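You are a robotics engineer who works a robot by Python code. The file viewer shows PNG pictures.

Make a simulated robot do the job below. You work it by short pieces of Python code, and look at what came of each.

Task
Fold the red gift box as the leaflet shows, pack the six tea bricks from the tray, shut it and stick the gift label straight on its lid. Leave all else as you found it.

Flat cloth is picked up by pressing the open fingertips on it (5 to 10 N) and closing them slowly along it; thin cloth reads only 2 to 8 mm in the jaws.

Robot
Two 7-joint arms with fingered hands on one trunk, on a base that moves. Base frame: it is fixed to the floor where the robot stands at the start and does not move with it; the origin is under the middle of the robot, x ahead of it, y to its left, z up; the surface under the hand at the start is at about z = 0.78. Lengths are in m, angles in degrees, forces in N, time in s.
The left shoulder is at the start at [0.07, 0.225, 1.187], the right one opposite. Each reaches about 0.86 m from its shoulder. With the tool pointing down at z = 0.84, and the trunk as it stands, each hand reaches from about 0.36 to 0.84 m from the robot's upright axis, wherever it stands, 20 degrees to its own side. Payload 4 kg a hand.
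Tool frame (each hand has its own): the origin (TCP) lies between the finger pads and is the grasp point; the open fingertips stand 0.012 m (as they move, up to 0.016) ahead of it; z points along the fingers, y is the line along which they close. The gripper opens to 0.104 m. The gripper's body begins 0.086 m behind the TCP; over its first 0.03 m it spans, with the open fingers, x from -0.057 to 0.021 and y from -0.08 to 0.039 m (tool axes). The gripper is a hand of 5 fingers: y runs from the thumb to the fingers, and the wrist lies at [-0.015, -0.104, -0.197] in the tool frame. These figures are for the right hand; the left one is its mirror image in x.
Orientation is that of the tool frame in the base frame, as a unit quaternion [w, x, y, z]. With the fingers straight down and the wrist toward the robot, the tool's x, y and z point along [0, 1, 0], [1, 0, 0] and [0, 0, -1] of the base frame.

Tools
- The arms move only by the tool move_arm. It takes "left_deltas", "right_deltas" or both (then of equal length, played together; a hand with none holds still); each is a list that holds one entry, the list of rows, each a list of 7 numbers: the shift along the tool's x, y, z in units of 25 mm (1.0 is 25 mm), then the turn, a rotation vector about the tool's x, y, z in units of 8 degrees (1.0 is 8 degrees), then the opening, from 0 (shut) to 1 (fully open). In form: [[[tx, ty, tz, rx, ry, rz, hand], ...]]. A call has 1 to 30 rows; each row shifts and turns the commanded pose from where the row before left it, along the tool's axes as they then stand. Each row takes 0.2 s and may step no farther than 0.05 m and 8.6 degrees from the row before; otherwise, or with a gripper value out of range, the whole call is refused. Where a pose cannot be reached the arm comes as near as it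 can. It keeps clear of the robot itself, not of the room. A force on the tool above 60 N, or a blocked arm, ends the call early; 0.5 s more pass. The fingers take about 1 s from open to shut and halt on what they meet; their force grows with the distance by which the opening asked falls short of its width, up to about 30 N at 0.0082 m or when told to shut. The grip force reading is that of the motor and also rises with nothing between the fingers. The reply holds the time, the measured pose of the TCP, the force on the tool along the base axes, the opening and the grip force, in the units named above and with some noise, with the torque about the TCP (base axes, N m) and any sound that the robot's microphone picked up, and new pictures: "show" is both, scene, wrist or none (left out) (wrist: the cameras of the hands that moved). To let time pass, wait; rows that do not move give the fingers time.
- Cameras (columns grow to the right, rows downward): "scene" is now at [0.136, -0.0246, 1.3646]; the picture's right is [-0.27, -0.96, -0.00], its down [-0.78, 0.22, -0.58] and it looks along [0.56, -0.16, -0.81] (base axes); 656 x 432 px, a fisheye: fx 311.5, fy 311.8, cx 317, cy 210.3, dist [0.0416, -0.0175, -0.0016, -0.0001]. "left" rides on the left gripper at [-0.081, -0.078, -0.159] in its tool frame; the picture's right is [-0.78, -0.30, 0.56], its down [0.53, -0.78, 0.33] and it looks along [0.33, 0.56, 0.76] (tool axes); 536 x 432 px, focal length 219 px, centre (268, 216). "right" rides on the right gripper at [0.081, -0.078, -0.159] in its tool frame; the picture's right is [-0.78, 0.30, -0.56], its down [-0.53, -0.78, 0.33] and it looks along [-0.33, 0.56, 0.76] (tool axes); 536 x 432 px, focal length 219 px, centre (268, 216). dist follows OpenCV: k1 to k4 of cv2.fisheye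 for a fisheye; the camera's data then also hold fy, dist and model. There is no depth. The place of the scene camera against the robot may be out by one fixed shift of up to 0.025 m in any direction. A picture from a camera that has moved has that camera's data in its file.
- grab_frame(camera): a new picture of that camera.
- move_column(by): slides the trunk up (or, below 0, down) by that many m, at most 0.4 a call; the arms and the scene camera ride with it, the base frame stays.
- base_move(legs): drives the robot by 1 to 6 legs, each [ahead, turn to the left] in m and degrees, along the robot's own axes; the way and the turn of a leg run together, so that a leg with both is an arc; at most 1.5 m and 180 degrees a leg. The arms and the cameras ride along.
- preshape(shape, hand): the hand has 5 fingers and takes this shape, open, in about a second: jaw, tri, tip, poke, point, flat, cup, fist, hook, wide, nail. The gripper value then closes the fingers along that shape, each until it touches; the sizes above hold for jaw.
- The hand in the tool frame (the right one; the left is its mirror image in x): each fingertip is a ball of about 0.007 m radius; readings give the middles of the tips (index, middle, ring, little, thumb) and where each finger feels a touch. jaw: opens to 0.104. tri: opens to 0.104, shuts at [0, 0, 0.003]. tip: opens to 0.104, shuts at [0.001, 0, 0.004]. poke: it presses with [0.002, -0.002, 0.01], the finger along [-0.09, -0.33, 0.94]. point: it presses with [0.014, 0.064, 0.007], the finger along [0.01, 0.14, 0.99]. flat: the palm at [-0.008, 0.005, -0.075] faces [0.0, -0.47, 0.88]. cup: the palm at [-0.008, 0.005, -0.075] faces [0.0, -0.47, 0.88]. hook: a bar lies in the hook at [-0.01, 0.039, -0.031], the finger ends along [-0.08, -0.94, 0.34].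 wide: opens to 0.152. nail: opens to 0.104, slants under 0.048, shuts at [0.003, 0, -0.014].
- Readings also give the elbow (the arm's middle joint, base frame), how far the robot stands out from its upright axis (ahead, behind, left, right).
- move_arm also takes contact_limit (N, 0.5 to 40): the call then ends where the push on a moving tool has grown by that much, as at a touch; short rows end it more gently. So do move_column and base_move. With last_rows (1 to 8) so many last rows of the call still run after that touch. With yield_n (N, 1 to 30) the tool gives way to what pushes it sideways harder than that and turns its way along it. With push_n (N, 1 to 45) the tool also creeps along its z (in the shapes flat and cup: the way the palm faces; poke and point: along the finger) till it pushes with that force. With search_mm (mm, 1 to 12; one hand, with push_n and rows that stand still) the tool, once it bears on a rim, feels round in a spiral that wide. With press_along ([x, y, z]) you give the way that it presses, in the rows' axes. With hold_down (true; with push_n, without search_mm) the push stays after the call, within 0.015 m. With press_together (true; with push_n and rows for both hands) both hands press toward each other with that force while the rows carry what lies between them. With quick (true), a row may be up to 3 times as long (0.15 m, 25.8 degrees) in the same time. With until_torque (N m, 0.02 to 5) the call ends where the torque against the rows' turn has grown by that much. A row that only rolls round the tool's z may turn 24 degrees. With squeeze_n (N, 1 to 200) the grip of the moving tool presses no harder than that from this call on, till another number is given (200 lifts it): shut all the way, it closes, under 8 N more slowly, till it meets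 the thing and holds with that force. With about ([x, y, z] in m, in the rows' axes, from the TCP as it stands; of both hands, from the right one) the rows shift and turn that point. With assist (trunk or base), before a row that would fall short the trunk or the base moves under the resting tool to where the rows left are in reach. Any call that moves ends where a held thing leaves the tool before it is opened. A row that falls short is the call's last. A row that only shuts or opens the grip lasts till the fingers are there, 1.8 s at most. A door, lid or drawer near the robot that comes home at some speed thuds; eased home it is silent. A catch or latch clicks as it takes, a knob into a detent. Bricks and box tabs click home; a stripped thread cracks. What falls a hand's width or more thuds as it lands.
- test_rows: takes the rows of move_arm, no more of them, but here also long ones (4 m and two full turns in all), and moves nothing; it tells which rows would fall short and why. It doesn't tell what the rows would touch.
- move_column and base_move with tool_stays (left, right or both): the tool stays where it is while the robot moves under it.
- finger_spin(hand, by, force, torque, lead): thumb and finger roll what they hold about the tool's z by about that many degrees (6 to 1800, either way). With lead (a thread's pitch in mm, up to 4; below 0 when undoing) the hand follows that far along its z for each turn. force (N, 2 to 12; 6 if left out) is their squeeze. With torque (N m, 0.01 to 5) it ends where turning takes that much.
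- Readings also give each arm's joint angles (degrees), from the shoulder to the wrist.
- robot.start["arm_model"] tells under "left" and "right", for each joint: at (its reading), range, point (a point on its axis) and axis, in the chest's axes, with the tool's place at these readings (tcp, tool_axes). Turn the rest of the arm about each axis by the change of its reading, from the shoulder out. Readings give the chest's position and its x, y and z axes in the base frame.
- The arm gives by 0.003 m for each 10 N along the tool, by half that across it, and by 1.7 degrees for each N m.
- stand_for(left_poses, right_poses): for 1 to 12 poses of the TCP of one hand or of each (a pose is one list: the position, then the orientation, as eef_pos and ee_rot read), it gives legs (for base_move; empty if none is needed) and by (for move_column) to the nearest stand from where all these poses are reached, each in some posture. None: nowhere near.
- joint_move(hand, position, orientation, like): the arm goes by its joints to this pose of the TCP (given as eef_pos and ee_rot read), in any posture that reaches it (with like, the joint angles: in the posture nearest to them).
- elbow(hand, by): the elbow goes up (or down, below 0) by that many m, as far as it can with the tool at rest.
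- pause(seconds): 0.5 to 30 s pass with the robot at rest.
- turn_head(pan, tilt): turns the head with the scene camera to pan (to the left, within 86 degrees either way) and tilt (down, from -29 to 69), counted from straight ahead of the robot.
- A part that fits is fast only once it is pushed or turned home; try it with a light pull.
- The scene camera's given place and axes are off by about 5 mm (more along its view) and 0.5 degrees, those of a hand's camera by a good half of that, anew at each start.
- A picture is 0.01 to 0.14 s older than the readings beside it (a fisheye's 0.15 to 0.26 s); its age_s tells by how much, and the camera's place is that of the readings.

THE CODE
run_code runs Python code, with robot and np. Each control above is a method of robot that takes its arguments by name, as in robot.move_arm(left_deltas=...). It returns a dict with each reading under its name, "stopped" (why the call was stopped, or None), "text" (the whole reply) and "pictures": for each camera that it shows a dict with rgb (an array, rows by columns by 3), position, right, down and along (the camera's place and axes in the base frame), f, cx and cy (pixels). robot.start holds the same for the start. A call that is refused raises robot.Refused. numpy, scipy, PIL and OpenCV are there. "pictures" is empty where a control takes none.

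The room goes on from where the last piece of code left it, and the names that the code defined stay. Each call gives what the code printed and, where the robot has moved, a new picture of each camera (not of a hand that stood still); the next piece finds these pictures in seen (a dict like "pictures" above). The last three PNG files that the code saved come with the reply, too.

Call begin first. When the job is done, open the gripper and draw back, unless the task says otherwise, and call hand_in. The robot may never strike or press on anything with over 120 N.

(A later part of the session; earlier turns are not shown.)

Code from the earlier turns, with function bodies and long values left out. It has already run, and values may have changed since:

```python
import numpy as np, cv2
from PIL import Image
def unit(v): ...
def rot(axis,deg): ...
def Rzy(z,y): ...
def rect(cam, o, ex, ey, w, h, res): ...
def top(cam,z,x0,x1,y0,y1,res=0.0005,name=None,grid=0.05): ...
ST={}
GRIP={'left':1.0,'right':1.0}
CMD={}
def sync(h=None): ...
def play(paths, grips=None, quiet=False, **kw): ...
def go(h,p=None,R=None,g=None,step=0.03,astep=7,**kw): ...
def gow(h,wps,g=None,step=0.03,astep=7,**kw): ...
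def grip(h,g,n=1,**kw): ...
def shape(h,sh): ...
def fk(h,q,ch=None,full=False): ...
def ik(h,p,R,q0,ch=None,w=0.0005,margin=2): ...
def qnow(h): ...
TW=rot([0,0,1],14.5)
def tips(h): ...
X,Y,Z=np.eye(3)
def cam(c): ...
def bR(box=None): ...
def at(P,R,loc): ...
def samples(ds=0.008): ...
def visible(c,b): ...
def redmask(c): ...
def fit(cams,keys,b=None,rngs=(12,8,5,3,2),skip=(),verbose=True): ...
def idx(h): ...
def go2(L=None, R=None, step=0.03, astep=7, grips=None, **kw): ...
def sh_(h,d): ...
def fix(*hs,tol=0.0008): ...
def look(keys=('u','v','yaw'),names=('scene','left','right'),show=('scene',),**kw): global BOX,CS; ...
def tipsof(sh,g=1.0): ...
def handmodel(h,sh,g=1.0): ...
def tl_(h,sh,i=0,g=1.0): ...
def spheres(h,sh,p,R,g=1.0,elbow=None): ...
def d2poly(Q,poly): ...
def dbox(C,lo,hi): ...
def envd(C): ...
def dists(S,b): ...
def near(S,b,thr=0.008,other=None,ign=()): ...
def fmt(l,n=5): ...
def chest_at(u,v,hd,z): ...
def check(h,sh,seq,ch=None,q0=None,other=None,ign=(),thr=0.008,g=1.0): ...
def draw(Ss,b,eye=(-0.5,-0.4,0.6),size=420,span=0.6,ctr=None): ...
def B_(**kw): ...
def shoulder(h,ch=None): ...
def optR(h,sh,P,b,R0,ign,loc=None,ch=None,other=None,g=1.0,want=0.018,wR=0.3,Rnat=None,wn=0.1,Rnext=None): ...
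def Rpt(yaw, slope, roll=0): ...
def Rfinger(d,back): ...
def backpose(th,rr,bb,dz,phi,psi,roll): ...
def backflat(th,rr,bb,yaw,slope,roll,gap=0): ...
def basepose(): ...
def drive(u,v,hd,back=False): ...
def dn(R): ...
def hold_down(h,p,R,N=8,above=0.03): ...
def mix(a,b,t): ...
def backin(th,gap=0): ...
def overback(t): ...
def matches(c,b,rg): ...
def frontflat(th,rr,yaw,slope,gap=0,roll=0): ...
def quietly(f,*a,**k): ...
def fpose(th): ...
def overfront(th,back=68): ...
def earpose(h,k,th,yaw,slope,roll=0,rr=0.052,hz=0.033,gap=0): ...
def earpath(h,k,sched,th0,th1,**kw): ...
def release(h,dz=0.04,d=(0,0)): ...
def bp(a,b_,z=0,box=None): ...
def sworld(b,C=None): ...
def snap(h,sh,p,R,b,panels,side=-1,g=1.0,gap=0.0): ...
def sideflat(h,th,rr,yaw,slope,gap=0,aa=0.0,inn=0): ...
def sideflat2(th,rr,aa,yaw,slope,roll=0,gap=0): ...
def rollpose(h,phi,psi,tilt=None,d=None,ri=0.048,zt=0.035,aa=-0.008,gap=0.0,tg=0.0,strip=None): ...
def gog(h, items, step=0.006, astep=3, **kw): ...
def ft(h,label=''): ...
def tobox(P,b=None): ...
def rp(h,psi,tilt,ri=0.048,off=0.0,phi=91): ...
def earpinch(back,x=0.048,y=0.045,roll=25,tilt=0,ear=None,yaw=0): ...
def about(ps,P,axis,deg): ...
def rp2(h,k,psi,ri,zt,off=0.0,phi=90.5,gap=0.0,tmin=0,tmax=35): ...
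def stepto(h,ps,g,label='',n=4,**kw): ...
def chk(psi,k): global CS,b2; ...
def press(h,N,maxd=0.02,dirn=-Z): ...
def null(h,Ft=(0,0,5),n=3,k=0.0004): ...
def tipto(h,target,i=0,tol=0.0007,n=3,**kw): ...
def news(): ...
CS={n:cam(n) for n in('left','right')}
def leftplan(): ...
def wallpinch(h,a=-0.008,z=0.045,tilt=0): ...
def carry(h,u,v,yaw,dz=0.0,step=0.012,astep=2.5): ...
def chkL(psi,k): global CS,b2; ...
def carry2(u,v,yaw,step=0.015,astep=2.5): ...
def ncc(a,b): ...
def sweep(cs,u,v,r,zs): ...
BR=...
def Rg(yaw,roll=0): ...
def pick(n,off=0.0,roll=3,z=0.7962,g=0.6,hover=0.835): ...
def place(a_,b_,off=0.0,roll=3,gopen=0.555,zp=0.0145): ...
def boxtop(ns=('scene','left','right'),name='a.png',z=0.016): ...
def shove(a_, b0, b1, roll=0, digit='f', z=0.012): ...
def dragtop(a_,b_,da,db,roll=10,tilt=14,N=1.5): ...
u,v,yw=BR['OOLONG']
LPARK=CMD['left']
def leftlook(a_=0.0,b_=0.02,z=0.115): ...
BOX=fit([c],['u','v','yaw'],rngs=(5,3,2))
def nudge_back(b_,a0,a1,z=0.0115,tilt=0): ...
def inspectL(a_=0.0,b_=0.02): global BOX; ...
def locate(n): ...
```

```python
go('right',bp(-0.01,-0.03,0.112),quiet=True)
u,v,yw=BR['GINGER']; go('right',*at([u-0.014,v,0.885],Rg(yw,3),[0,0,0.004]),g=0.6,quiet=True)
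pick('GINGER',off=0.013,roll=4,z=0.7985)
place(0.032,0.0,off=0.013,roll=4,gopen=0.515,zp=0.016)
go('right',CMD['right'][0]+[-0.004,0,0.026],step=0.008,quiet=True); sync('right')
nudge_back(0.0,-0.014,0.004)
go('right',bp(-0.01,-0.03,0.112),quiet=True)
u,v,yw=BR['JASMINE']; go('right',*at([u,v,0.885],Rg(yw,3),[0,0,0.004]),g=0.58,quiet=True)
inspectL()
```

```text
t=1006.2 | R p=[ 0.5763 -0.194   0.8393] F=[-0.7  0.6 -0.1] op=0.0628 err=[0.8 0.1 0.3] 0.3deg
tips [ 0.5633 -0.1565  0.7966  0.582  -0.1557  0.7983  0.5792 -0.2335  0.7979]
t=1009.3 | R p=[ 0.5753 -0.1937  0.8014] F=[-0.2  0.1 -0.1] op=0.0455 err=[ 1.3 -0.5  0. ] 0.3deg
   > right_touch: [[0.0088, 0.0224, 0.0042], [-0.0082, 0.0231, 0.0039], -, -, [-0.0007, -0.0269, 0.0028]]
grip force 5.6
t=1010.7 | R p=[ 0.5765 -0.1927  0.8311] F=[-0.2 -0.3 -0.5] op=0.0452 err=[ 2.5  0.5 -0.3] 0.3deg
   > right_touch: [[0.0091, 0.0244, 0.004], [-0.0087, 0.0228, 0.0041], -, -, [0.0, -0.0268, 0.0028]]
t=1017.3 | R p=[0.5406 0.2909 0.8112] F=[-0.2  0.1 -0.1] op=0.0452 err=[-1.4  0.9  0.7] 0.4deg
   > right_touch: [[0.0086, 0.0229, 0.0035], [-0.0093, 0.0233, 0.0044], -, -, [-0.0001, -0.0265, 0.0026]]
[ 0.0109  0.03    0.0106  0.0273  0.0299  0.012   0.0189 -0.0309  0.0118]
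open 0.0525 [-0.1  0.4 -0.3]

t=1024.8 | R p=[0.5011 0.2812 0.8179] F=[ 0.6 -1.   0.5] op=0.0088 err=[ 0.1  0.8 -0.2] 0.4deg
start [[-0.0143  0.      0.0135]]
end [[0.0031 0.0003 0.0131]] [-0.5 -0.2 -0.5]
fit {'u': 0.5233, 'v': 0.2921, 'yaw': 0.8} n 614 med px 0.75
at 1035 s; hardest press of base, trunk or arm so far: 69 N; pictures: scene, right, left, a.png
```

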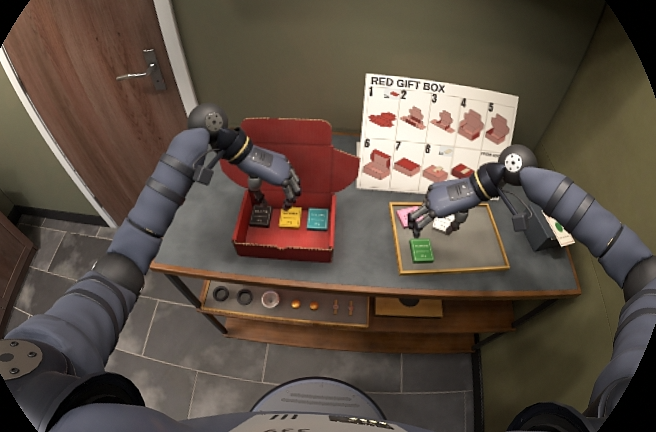

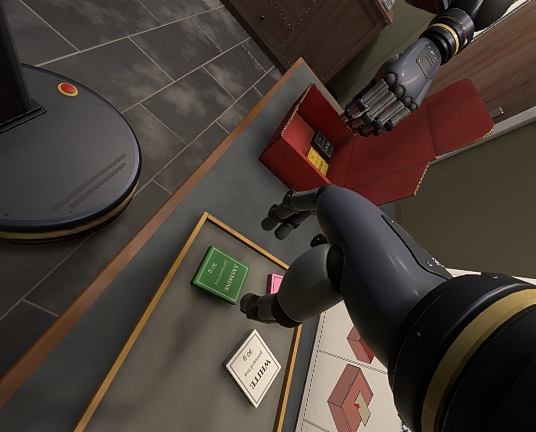

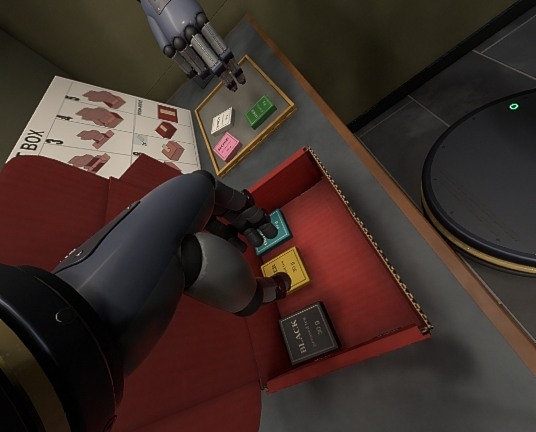

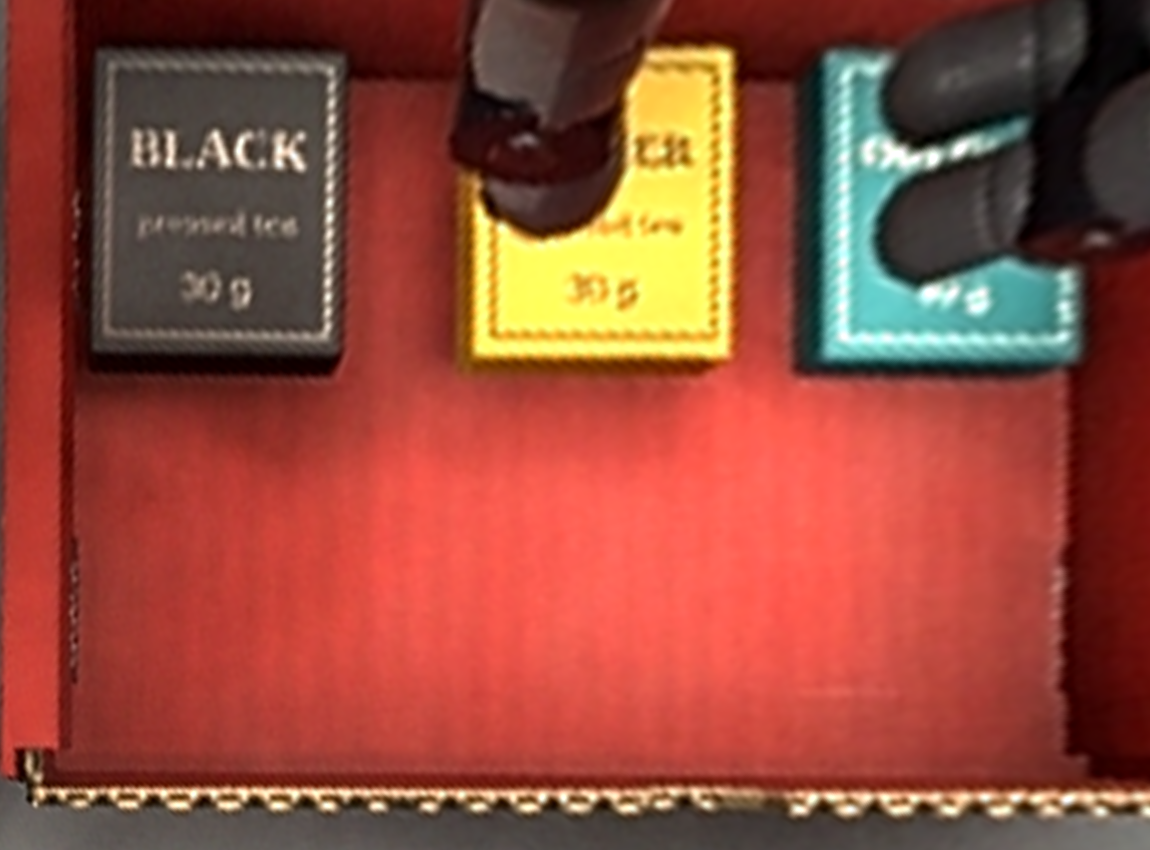

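```python
go('left',*LPARK,quiet=True)
grip('right',0.06,quiet=True)
R=Rg(BOX['yaw'],8); loc=np.array(ST['right_fingertips'])[[0,1]].mean(0)
gow('right',[at(bp(0.0,0.0,0.11),R,loc),at(bp(0.022,0.008,0.032),R,loc)],quiet=True); fix('right')
look(keys=('u','v','yaw'),show=(),rngs=(5,3,2)); c0=CS['scene']
go('right',CMD['right'][0]-[0,0,0.012],step=0.001,contact_limit=1.5,quiet=True); press('right',5.5); print(tobox(tips('right'))[[0,1,4]].ravel())
p,R=CMD['right']
for d in (0.002,0.004,0.006,0.008):
    play({'right':[(p+[0,d,0],R)]*5},quiet=True); print(d,np.round(TW@np.array(ST['right_mean force']),2) if 'right_mean force' in ST['text'] else np.round(ST['right_force'],1),tobox(tips('right'))[[0,4]].ravel(),ST['right_touch'])
go('right',CMD['right'][0]+[0,0,0.02],step=0.007,quiet=True); go('right',bp(0.0,-0.02,0.085),Rg(0,4),quiet=True)
look(keys=('u','v','yaw'),show=(),rngs=(5,3,2)); boxtop(('scene','right'),z=0.003,name='c.png')
```

```text
t=1043.3 | R p=[0.5456 0.2902 0.8168] F=[-0.1  0.2  0.5] op=0.0067 err=[ 0.5 -0.7 -1.8] 0.7deg
fit {'u': 0.5256, 'v': 0.2915, 'yaw': 0.4} n 788 med px 0.60
t=1045.8 STOP: stopped in row 10 (right hand): the force on the tool changed by as much as was asked; the commanded pose now lies on the row's line, as far along as the tool got | R p=[0.5461 0.292  0.8097] F=[ 0.4 -0.7  0.1] op=0.0074 err=[0.9 1.1 3.1] 0.6deg
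   > right_touch: [[0.0123, 0.0098, 0.0118], -, -, -, -]
right press [0.3 0.6 4.7] [0.5465 0.2925 0.8087] moved 0.0027 
[ 0.0119  0.0098  0.0223  0.0296  0.0104  0.0248  0.0209 -0.0099  0.0246]
0.002 [ 0.8  -0.37  3.99] [ 0.0135  0.0115  0.0234  0.0207 -0.01    0.0248] [[0.0124, 0.0098, 0.0121], None, None, None, None]
0.004 [ 0.32 -0.85  4.  ] [ 0.0127  0.0162  0.0245  0.0221 -0.0054  0.0269] [[0.0141, 0.0104, 0.0118], None, None, None, None]
0.006 [ 0.48 -0.41  4.17] [ 0.0133  0.0146  0.0218  0.0202 -0.0058  0.0238] [[0.0136, 0.0103, 0.0104], None, None, None, None]
0.008 [-0.11 -1.37  4.58] [ 0.0126  0.0164  0.0234  0.0216 -0.0042  0.0252] [[0.0128, 0.0097, 0.0119], None, None, None, None]
fit {'u': 0.5255, 'v': 0.2914, 'yaw': 0.4} n 813 med px 0.65
at 1054 s; hardest press of base, trunk or arm so far: 69 N; pictures: scene, right, left, c.png
```

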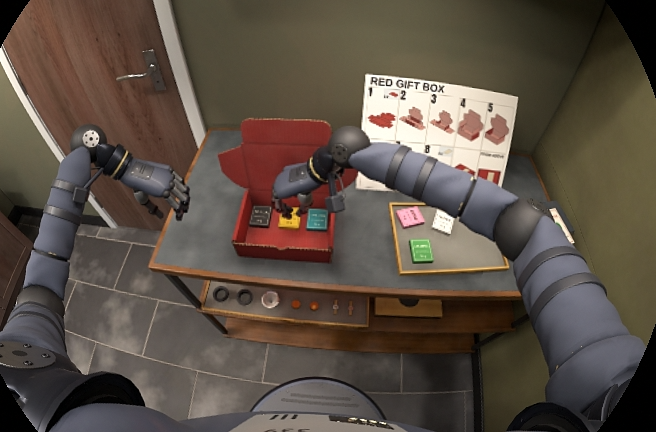

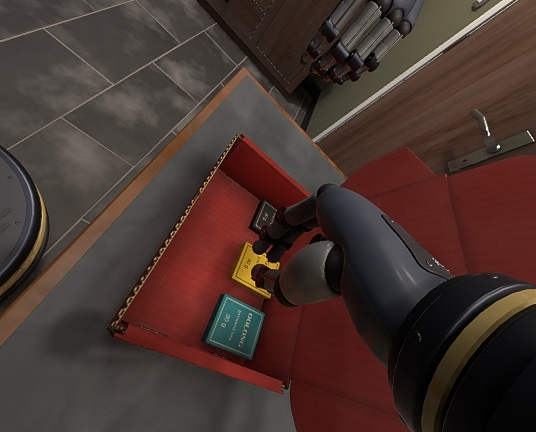

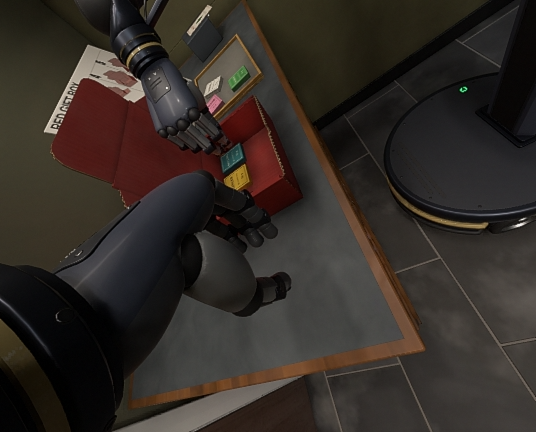

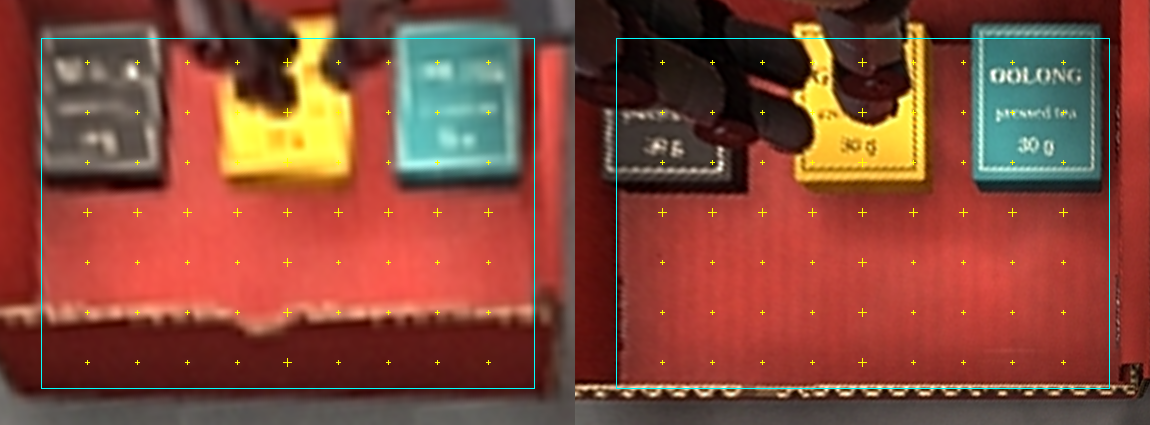

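```python
go('right',bp(-0.01,-0.03,0.125),quiet=True); shape('right','point'); loc=np.array(ST['right_fingertips'])[0]; print(np.array(ST['right_fingertips']))
for tilt in (10,20,28):
  for roll in (15,25):
    R=bR()@rot(Y,-roll)@rot(X,tilt)@Rzy(-Z,Y); ps=at(bp(0.036,0.068,0.025),R,loc); q,e,a=ik('right',*ps,qnow('right'))
    print(tilt,roll,round(e),np.round(q),'thumb',tobox(ps[0]+R@np.array(ST['right_fingertips'])[4]),fmt(near(spheres('right','point',*ps,1,fk('right',q,None,True)[2][3]),BOX,0.015,ign=(('base',''),('table',''))),4))
```

```text
t=1056.2 | R p=[0.5158 0.2617 0.9082] F=[-0.9  0.2  0.6] op=0.0000 err=[0.1 0.4 0.7] 0.3deg
[[ 0.0142  0.0646  0.0001]
 [-0.0099 -0.0083 -0.0512]
 [-0.0252 -0.0097 -0.0588]
 [-0.0376 -0.0102 -0.06  ]
 [ 0.019   0.033  -0.0273]]
10 15 0 [ 55.   6. -75.  57. -92.  40. 114.] thumb [[0.0258 0.0321 0.046 ]] lid/little1:-10 lid/little3:-9 lid/little2:-9 lid/palm:-7
10 25 0 [  56.   10.  -81.   66. -101.   29.  121.] thumb [[0.0226 0.0321 0.044 ]] lid/little1:-2 lid/little2:-2 lid/little3:-1 back/little2:4
20 15 0 [ 50.   4. -66.  50. -77.  41.  91.] thumb [[0.0275 0.0289 0.0397]] lid/palm:-11 lid/little1:-10 lid/little3:-6 back/little3:-6
20 25 0 [ 46.   7. -64.  58. -85.  35.  89.] thumb [[0.0253 0.0289 0.038 ]] back/little2:-8 back/little3:-8 lid/little2:-8 lid/little3:-8
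28 15 0 [ 48.   1. -60.  40. -65.  47.  73.] thumb [[0.0289 0.0272 0.0343]] lid/palm:-13 lid/little1:-9 back/ring2:-8 back/ring3:-8
28 25 0 [ 44.   3. -57.  47. -71.  42.  68.] thumb [[0.0277 0.0272 0.033 ]] lid/little1:-9 back/little3:-8 lid/little2:-8 back/little1:-8
at 1056 s; hardest press of base, trunk or arm so far: 69 N; pictures: scene, right
```

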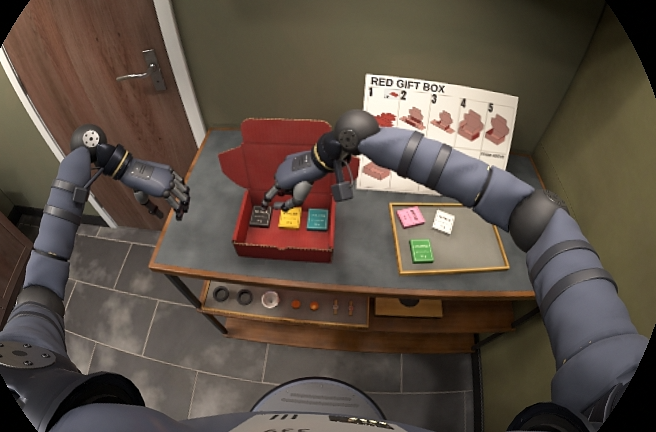

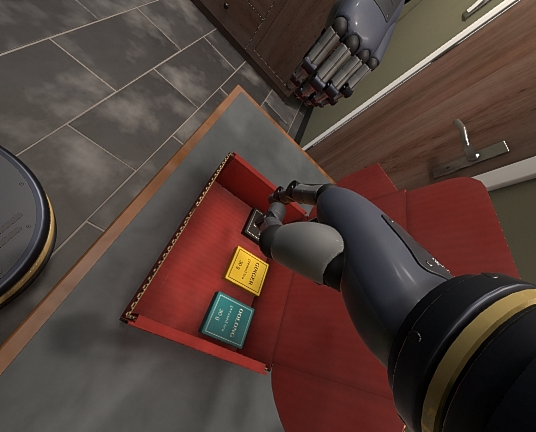

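```python
R=bR()@rot(Z,-30)@rot(Y,-5)@rot(X,20)@Rzy(-Z,Y); ps=at(bp(0.036,0.070,0.025),R,loc); q,e,a=ik('right',*ps,qnow('right'))
l=near(spheres('right','point',*ps,1,fk('right',q,None,True)[2][3]),BOX,0.015,ign=(('base',''),('table',''))); print(round(e),np.round(q),fmt(l,4))
if e<1 and (not l or l[0][0]>0.004):
    gow('right',[at(bp(0.025,0.06,0.10),R,loc),at(bp(0.036,0.070,0.034),R,loc)],step=0.02,quiet=True); fix('right')
    go('right',CMD['right'][0]-[0,0,0.014],step=0.001,contact_limit=1.5,quiet=True); press('right',3.5); print(tobox(tips('right'))[0])
    p,R=CMD['right']
    for d in (0.002,0.004,0.006):
        play({'right':[(p-[0,d,0],R)]*5},quiet=True); print(d,np.round(TW@np.array(ST['right_mean force']),2) if 'right_mean force' in ST['text'] else np.round(ST['right_force'],1),tobox(tips('right'))[0],ST['right_touch'][0])
    go('right',CMD['right'][0]+[0,0,0.02],step=0.007,quiet=True); go('right',*at(bp(0.01,0.03,0.11),R,loc),quiet=True)
    go('right',np.array([0.50,0.05,0.90]),Rg(0,3),quiet=True)
    inspectL()
```

```text
0 [  39.   10.  -64.   75. -136.   30.  168.] back/little1:12 back/little2:12 lid/little1:13 lid/little2:14
t=1059.2 | R p=[0.5453 0.3006 0.7961] F=[-0.3 -1.1  1.1] op=0.0956 err=[ 0.3 -0.3  0.3] 0.2deg
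right press [-0.8 -0.8  2. ] [0.544  0.2996 0.78  ] moved 0.0032 
[0.035  0.0683 0.0199]
0.002 [0.4  0.5  2.08] [0.0335 0.0657 0.0198] [0.014, 0.0604, 0.0041]
0.004 [-0.07  0.95  2.59] [0.0347 0.0649 0.0198] [0.0139, 0.0601, 0.0042]
0.006 [-0.56  1.12  2.7 ] [0.0337 0.0619 0.019 ] [0.0146, 0.0605, 0.0047]
fit {'u': 0.5232, 'v': 0.2919, 'yaw': 0.9} n 615 med px 0.74
at 1075 s; hardest press of base, trunk or arm so far: 69 N; pictures: scene, right, left, a.png
```

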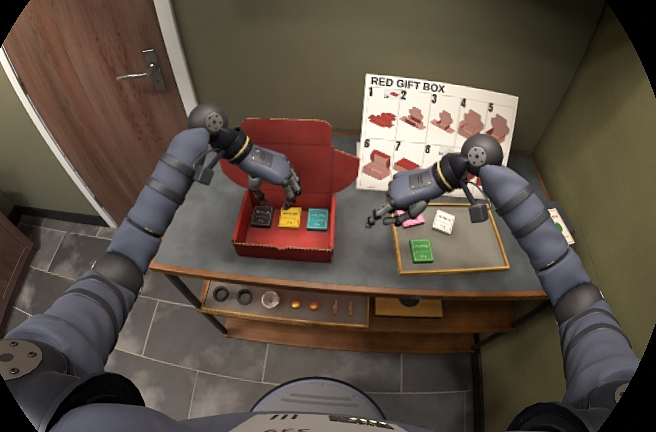

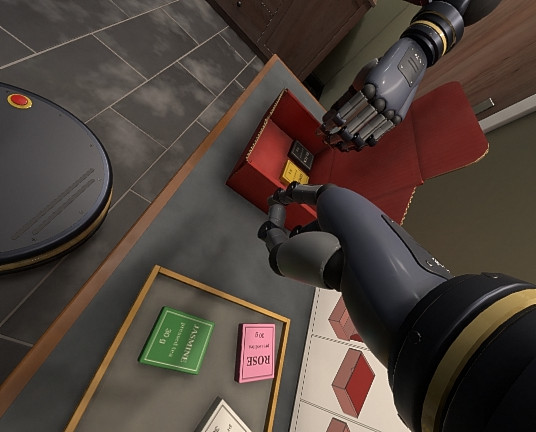

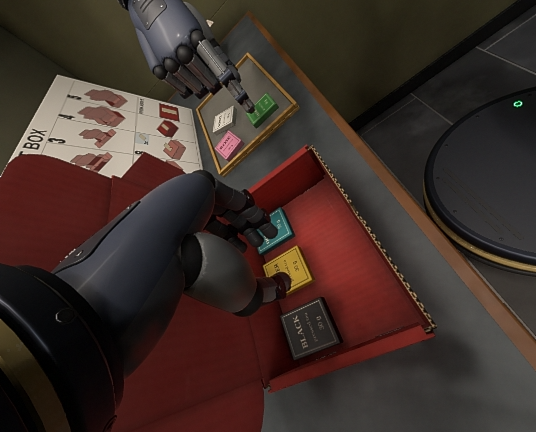

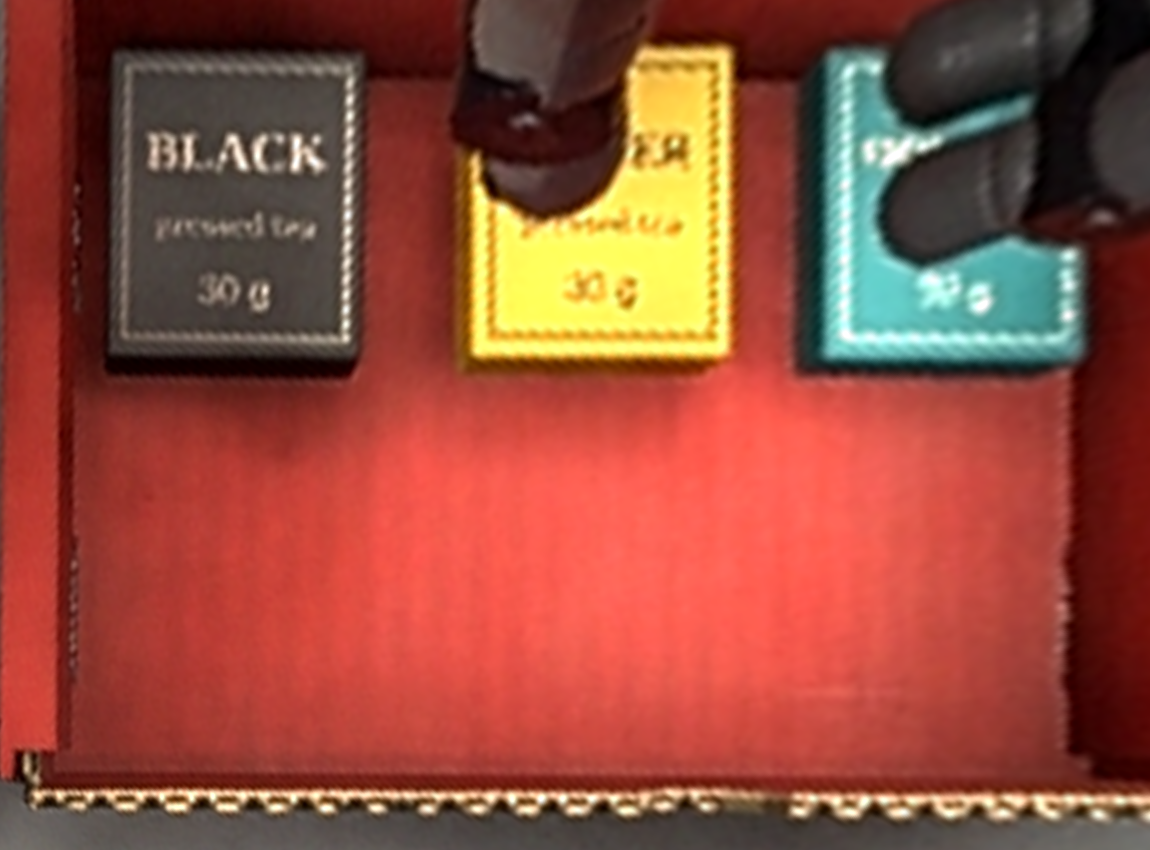

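```python
go('left',*LPARK,quiet=True)
def paddrag(h,P,d,R,N=3.0,dead=0.0026):
    loc=np.array(ST[h+'_fingertips'])[0]; P=np.array(P,float); d=np.array(d,float)
    go(h,*at(P+[0,0,0.013],R,loc),step=0.02,quiet=True); fix(h)
    go(h,CMD[h][0]-[0,0,0.016],step=0.001,contact_limit=1.5,quiet=True); press(h,N+0.6,maxd=0.006); t0=tips(h)[0]
    go(h,CMD[h][0]+d+unit(d)*dead,step=0.002,quiet=True); grip(h,GRIP[h],n=2,quiet=True); print('dragged',tips(h)[0]-t0,np.round(ST[h+'_force'],1)); news()
    go(h,CMD[h][0]+[0,0,0.02],step=0.007,quiet=True)
R=rot(Z,-30)@rot(Y,-5)@rot(X,20)@Rzy(-Z,Y)
go('right',*at([0.58,-0.01,0.87],R,loc),quiet=True)
paddrag('right',[0.584,-0.0103,0.807],[-0.016,-0.002,0],R)
go('right',np.array([0.52,-0.0,0.89]),Rg(-10,3),quiet=True); shape('right','tri'); grip('right',0.58,quiet=True)
u,v,yw=BR['JASMINE']; go('right',*at([u,v,0.885],Rg(yw,3),[0,0,0.004]),quiet=True)
c=cam('right'); top(c,0.803,0.43,0.65,-0.16,0.05,res=0.00025,grid=0.02,name='a.png');
```

```text
t=1080.3 | R p=[ 0.5689 -0.0697  0.8004] F=[-0.   0.8  0.3] op=0.0958 err=[ 0.8 -0.4  0.6] 0.3deg
t=1084.2 STOP: stopped in row 16 (right hand): the force on the tool changed by as much as was asked; the commanded pose now lies on the row's line, as far along as the tool got | R p=[ 0.5705 -0.0696  0.7856] F=[ 0.1 -0.6  2.2] op=0.0000 err=[ 2.4 -0.3  1.8] 0.5deg
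   > right_touch: [[0.0144, 0.0608, 0.0053], -, -, -, -]
right press [ 0.5 -0.3  2. ] [ 0.5707 -0.0694  0.7855] moved 0.0007 
dragged [-0.0197 -0.0034 -0.001 ] [-0.4  1.1  1.6]
t=1091.4 | R p=[0.5181 0.0004 0.8891] F=[-0.2  0.3  0.4] op=0.0915 err=[-1.9  0.4 -0.9] 0.8deg
at 1094 s; hardest press of base, trunk or arm so far: 69 N; pictures: scene, right, left, a.png
```

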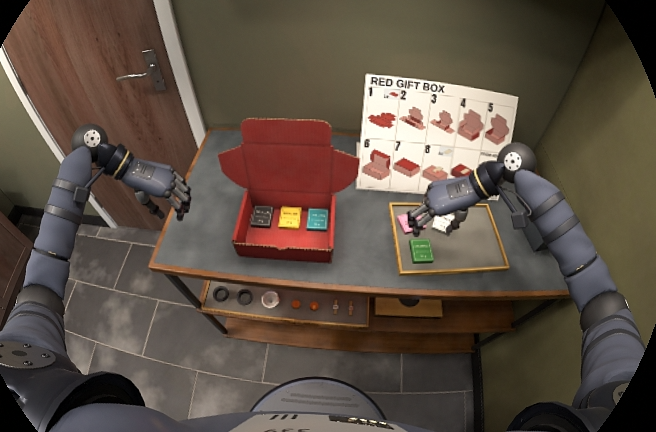

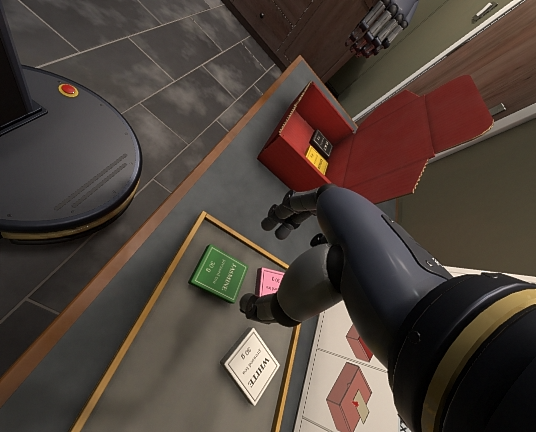

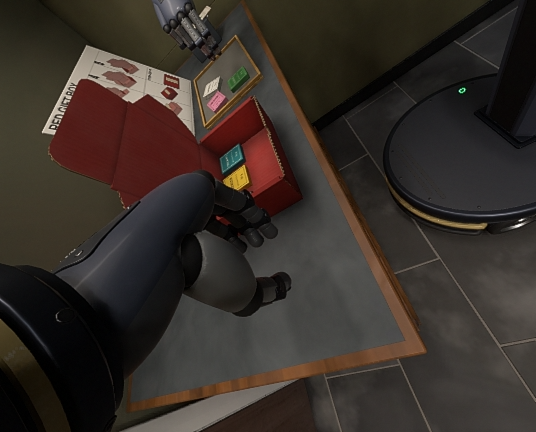

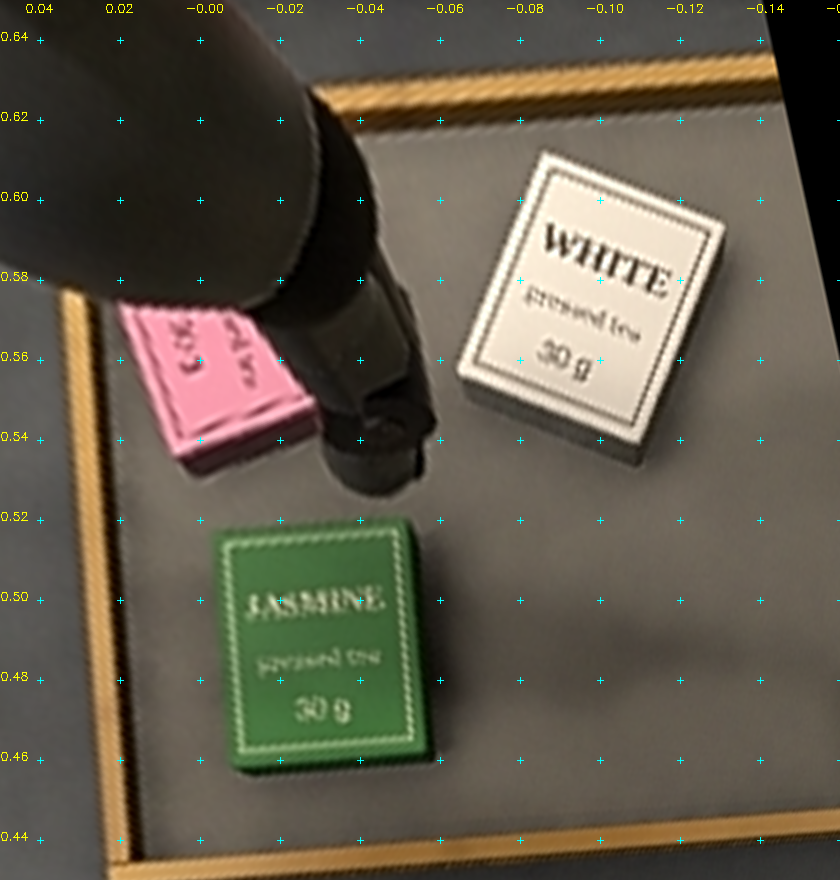

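```python
BR['JASMINE']=(0.4895,-0.030,4.0); BR['WHITE']=(0.576,-0.098,-22.3)
pick('JASMINE',roll=2,z=0.798,g=0.58)
place(-0.022,0.032,roll=2,gopen=0.54,zp=0.016)
go('right',CMD['right'][0]+[0,0,0.026],step=0.008,quiet=True); sync('right')
shove(-0.022,-0.009,0.031,roll=0,z=0.0125)
go('right',bp(-0.015,-0.0,0.112),quiet=True)
u,v,yw=BR['WHITE']; go('right',*at([u,v,0.885],Rg(yw,2),[0,0,0.004]),g=0.58,quiet=True)
c=cam('right'); top(c,0.803,0.50,0.65,-0.16,0.05,res=0.00025,grid=0.02,name='b.png');
inspectL()
```

```text
t=1095.7 | R p=[ 0.4889 -0.0312  0.8391] F=[-0.  -0.7  0.6] op=0.0608 err=[-0.5 -1.2  0.1] 0.2deg
tips [ 0.477   0.0053  0.7977  0.4954  0.0066  0.7984  0.4911 -0.0694  0.7982]
t=1098.7 | R p=[ 0.4886 -0.031   0.802 ] F=[1.  0.2 0.1] op=0.0455 err=[ 0.3 -0.6  0.6] 0.2deg
   > right_touch: [[0.0088, 0.0244, 0.0039], [-0.0091, 0.0243, 0.0047], -, -, [-0.0004, -0.026, 0.0027]]
grip force 6.3
t=1099.9 | R p=[ 0.4882 -0.0309  0.833 ] F=[ 0.4 -0.5 -0.5] op=0.0455 err=[-0.1 -0.4  1.6] 0.3deg
   > right_touch: [[0.0095, 0.023, 0.0031], [-0.0087, 0.024, 0.004], -, -, [0.0002, -0.0256, 0.0036]]
t=1105.2 | R p=[0.5005 0.324  0.8098] F=[-0.1 -0.8 -0.4] op=0.0455 err=[-0.   0.5 -0.7] 0.0deg
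   > right_touch: [[0.0089, 0.023, 0.0044], [-0.0098, 0.0244, 0.0035], -, -, [-0.0002, -0.0256, 0.0028]]
t=1107.1 STOP: stopped in row 7 (right hand): the force on the tool changed by as much as was asked; the commanded pose now lies on the row's line, as far along as the tool got | R p=[0.5012 0.3216 0.8013] F=[-0.4 -0.5  0.3] op=0.0455 err=[ 0.7 -1.9  6.8] 0.0deg
   > right_touch: [[0.0085, 0.0228, 0.0047], [-0.0091, 0.0232, 0.0027], -, -, [0.0011, -0.0268, 0.0029]]
[-0.0314  0.0582  0.0166 -0.0132  0.0595  0.0173 -0.0216 -0.0012  0.0175]
open 0.0555 [-0.3  0.9 -0.4]
t=1113.1 | R p=[0.5007 0.2759 0.8191] F=[ 0.1  0.4 -0.8] op=0.0059 err=[0.2 2.2 1.1] 0.3deg
t=1114.6 STOP: stopped in row 3 (right hand): the force on the tool changed by as much as was asked; the commanded pose now lies on the row's line, as far along as the tool got | R p=[0.5019 0.2717 0.8058] F=[ 0.3 -0.   0.5] op=0.0060 err=[0.7 1.4 8.1] 0.2deg
   > right_touch: [-, [-0.0093, 0.0252, 0.0019], -, -, -]
start [[-0.021  -0.0096  0.0211]]
end [[-0.0231  0.0298  0.0153]] [-0.2 -1.3  1.6]
fit {'u': 0.524, 'v': 0.2922, 'yaw': 0.8} n 617 med px 0.70
at 1125 s; hardest press of base, trunk or arm so far: 69 N; pictures: scene, right, left, b.png, a.png
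```

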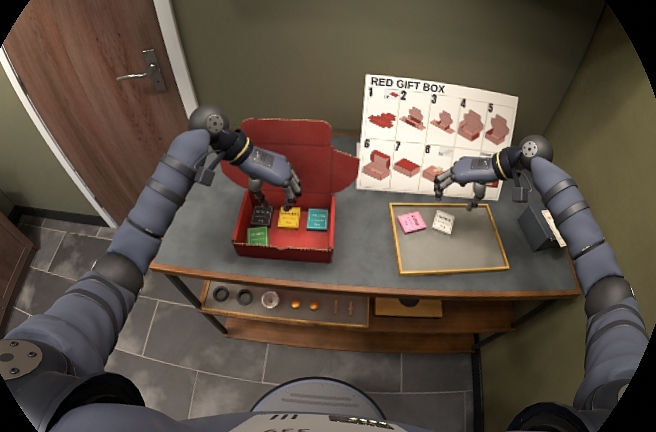

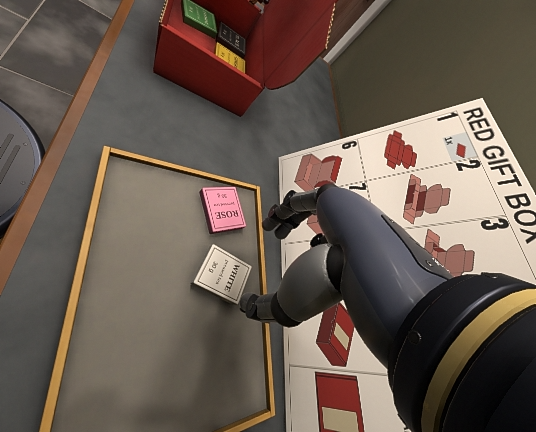

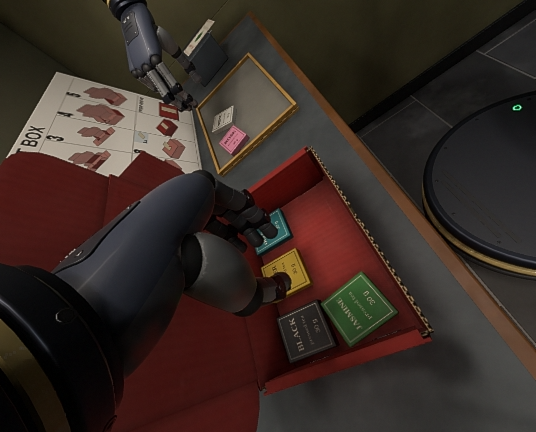

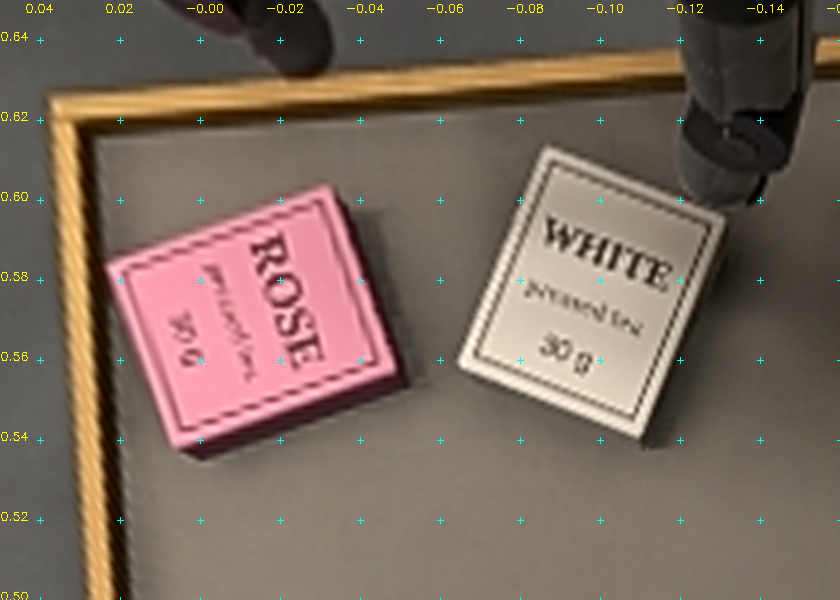

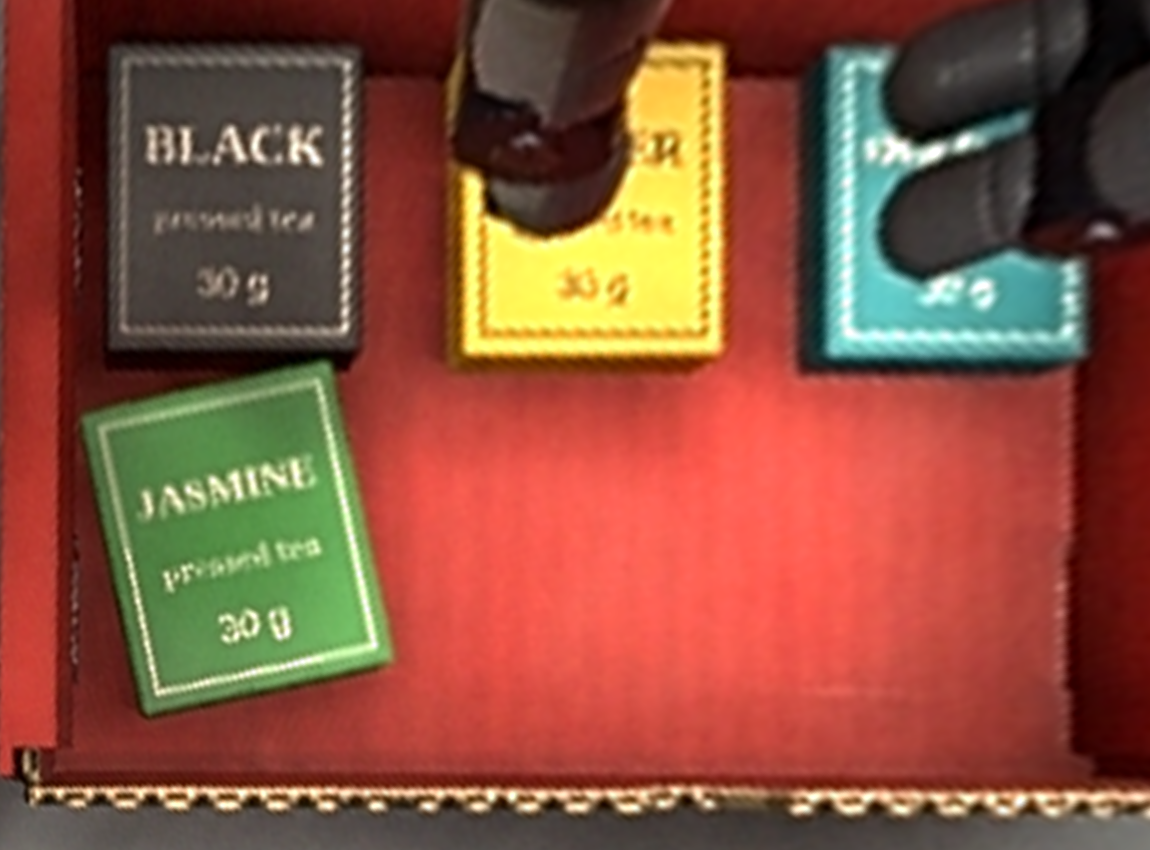

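```python
go('left',*LPARK,quiet=True)
def place(a_,b_,off=0.0,roll=3,gopen=0.555,zp=0.0115):
    R=Rg(BOX['yaw'],roll); p,R0=CMD['right']
    T1=at(bp(min(a_-off,0.005),b_,0.108),R,[0,0,0.004])
    gow('right',[(np.array([p[0],p[1],0.885]),None),T1],step=0.03,quiet=True); news()
    T2=at(bp(a_-off,b_,zp+0.016),R,[0,0,0.004])
    gow('right',[at(bp(a_-off,b_,0.08),R,[0,0,0.004]),T2],step=0.015,quiet=True); fix('right'); news()
    mid=lambda:(tips('right')[0]+tips('right')[1])/4+tips('right')[4]/2
    for i in range(5):
        e=bp(a_-off,b_,zp)-mid(); 
        if -e[2]<0.0012: break
        if i==0: go('right',CMD['right'][0]+e*[1,1,0],quiet=True); e=e*[0,0,1]
        p,R=CMD['right']; play({'right':[(p+[0,0,max(e[2],-0.006)],R)]*3},quiet=True); print(' z %.4f'%tobox(mid())[0,2],np.round(ST['right_force'],1))
        if ST['right_force'][2]>3: break
    print(tobox(mid())); grip('right',gopen,n=2,quiet=True); print('open',ST['right_opening'],np.round(ST['right_force'],1)); news()
grip('right',0.06,quiet=True)
go('right',bp(-0.03,0.0,0.112),Rg(BOX['yaw'],0),quiet=True)
shove(-0.030,0.012,0.032,roll=0,z=0.0125)
go('right',bp(-0.015,-0.0,0.112),quiet=True)
u,v,yw=BR['WHITE']=(0.5765,-0.098,-22.3); go('right',*at([u,v,0.885],Rg(yw,2),[0,0,0.004]),g=0.56,quiet=True)
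inspectL()
```

```text
t=1135.2 | R p=[0.4937 0.2927 0.8191] F=[ 0.2 -0.1 -0.2] op=0.0055 err=[ 0.  -1.1  0.5] 0.5deg
start [[-0.0299  0.0132  0.0144]]
end [[-0.0294  0.0298  0.0139]] [-0.  -0.3  1.2]
fit {'u': 0.5245, 'v': 0.292, 'yaw': 0.6} n 620 med px 0.55
at 1147 s; hardest press of base, trunk or arm so far: 69 N; pictures: scene, a.png
```

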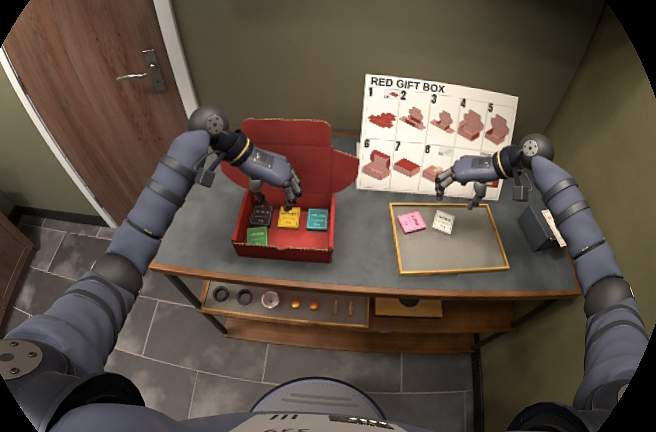

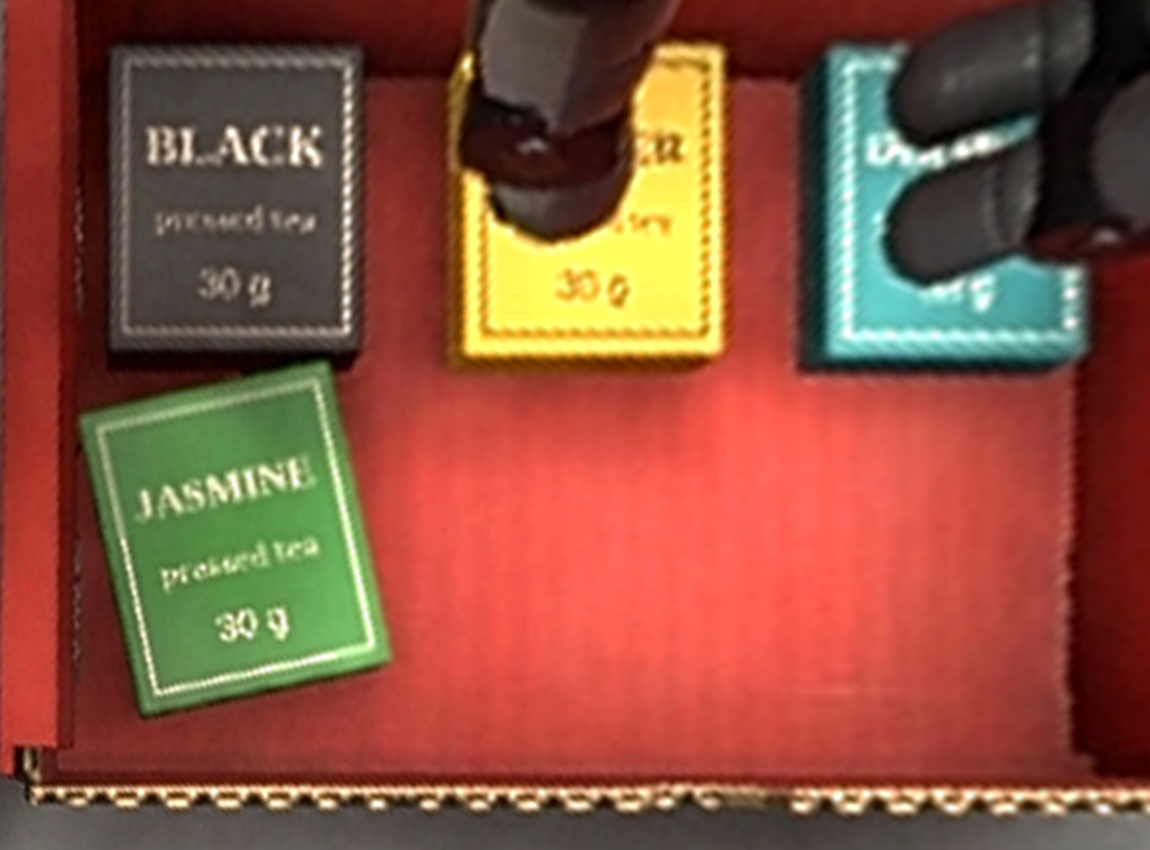

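```python
go('left',*LPARK,quiet=True)
def shove(a_,b0,b1,roll=0,digit='f',z=0.012,yaw=0):
    R=Rg(BOX['yaw']+yaw,roll); grip('right',0.06,n=1,quiet=True,squeeze_n=6)
    ft_=np.array(ST['right_fingertips']); loc=ft_[[0,1]].mean(0) if digit=='f' else ft_[4]
    go('right',*at(bp(a_,b0,0.032),R,loc),step=0.015,quiet=True); fix('right')
    cur=lambda:(tips('right')[[0,1]].mean(0) if digit=='f' else tips('right')[4])
    go('right',CMD['right'][0]+bp(a_,b0,z)-cur(),step=0.007,contact_limit=3,quiet=True); print('start',tobox(cur()))
    e=bp(a_,b1,z)-cur(); go('right',CMD['right'][0]+e,step=0.004,quiet=True); grip('right',0.06,quiet=True)
    e2=bp(a_,b1,z)-cur()
    if e2@unit(e)>0.001: go('right',CMD['right'][0]+e2,quiet=True)
    print('end',tobox(cur()),np.round(ST['right_force'],1)); news()
    go('right',CMD['right'][0]-unit(e)*0.005,quiet=True); go('right',CMD['right'][0]+[0,0,0.025],step=0.012,quiet=True)
grip('right',0.06,quiet=True)
go('right',bp(-0.03,0.0,0.112),Rg(BOX['yaw']-16,0),quiet=True)
shove(-0.030,0.012,0.0335,roll=0,z=0.0125,yaw=-17)
go('right',bp(-0.015,-0.0,0.112),quiet=True)
go('right',*at([u,v,0.885],Rg(yw,2),[0,0,0.004]),g=0.56,quiet=True)
inspectL()
```

```text
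t=1156.0 | R p=[0.4923 0.2946 0.8187] F=[ 0.1 -0.5  0.2] op=0.0070 err=[0.8 0.7 0.6] 0.1deg
start [[-0.0305  0.0126  0.0136]]
end [[-0.0304  0.0358  0.0142]] [-0.1 -1.5  0.5]
fit {'u': 0.5239, 'v': 0.2938, 'yaw': 0.3} n 621 med px 0.67
at 1169 s; hardest press of base, trunk or arm so far: 69 N; pictures: scene, right, a.png
```

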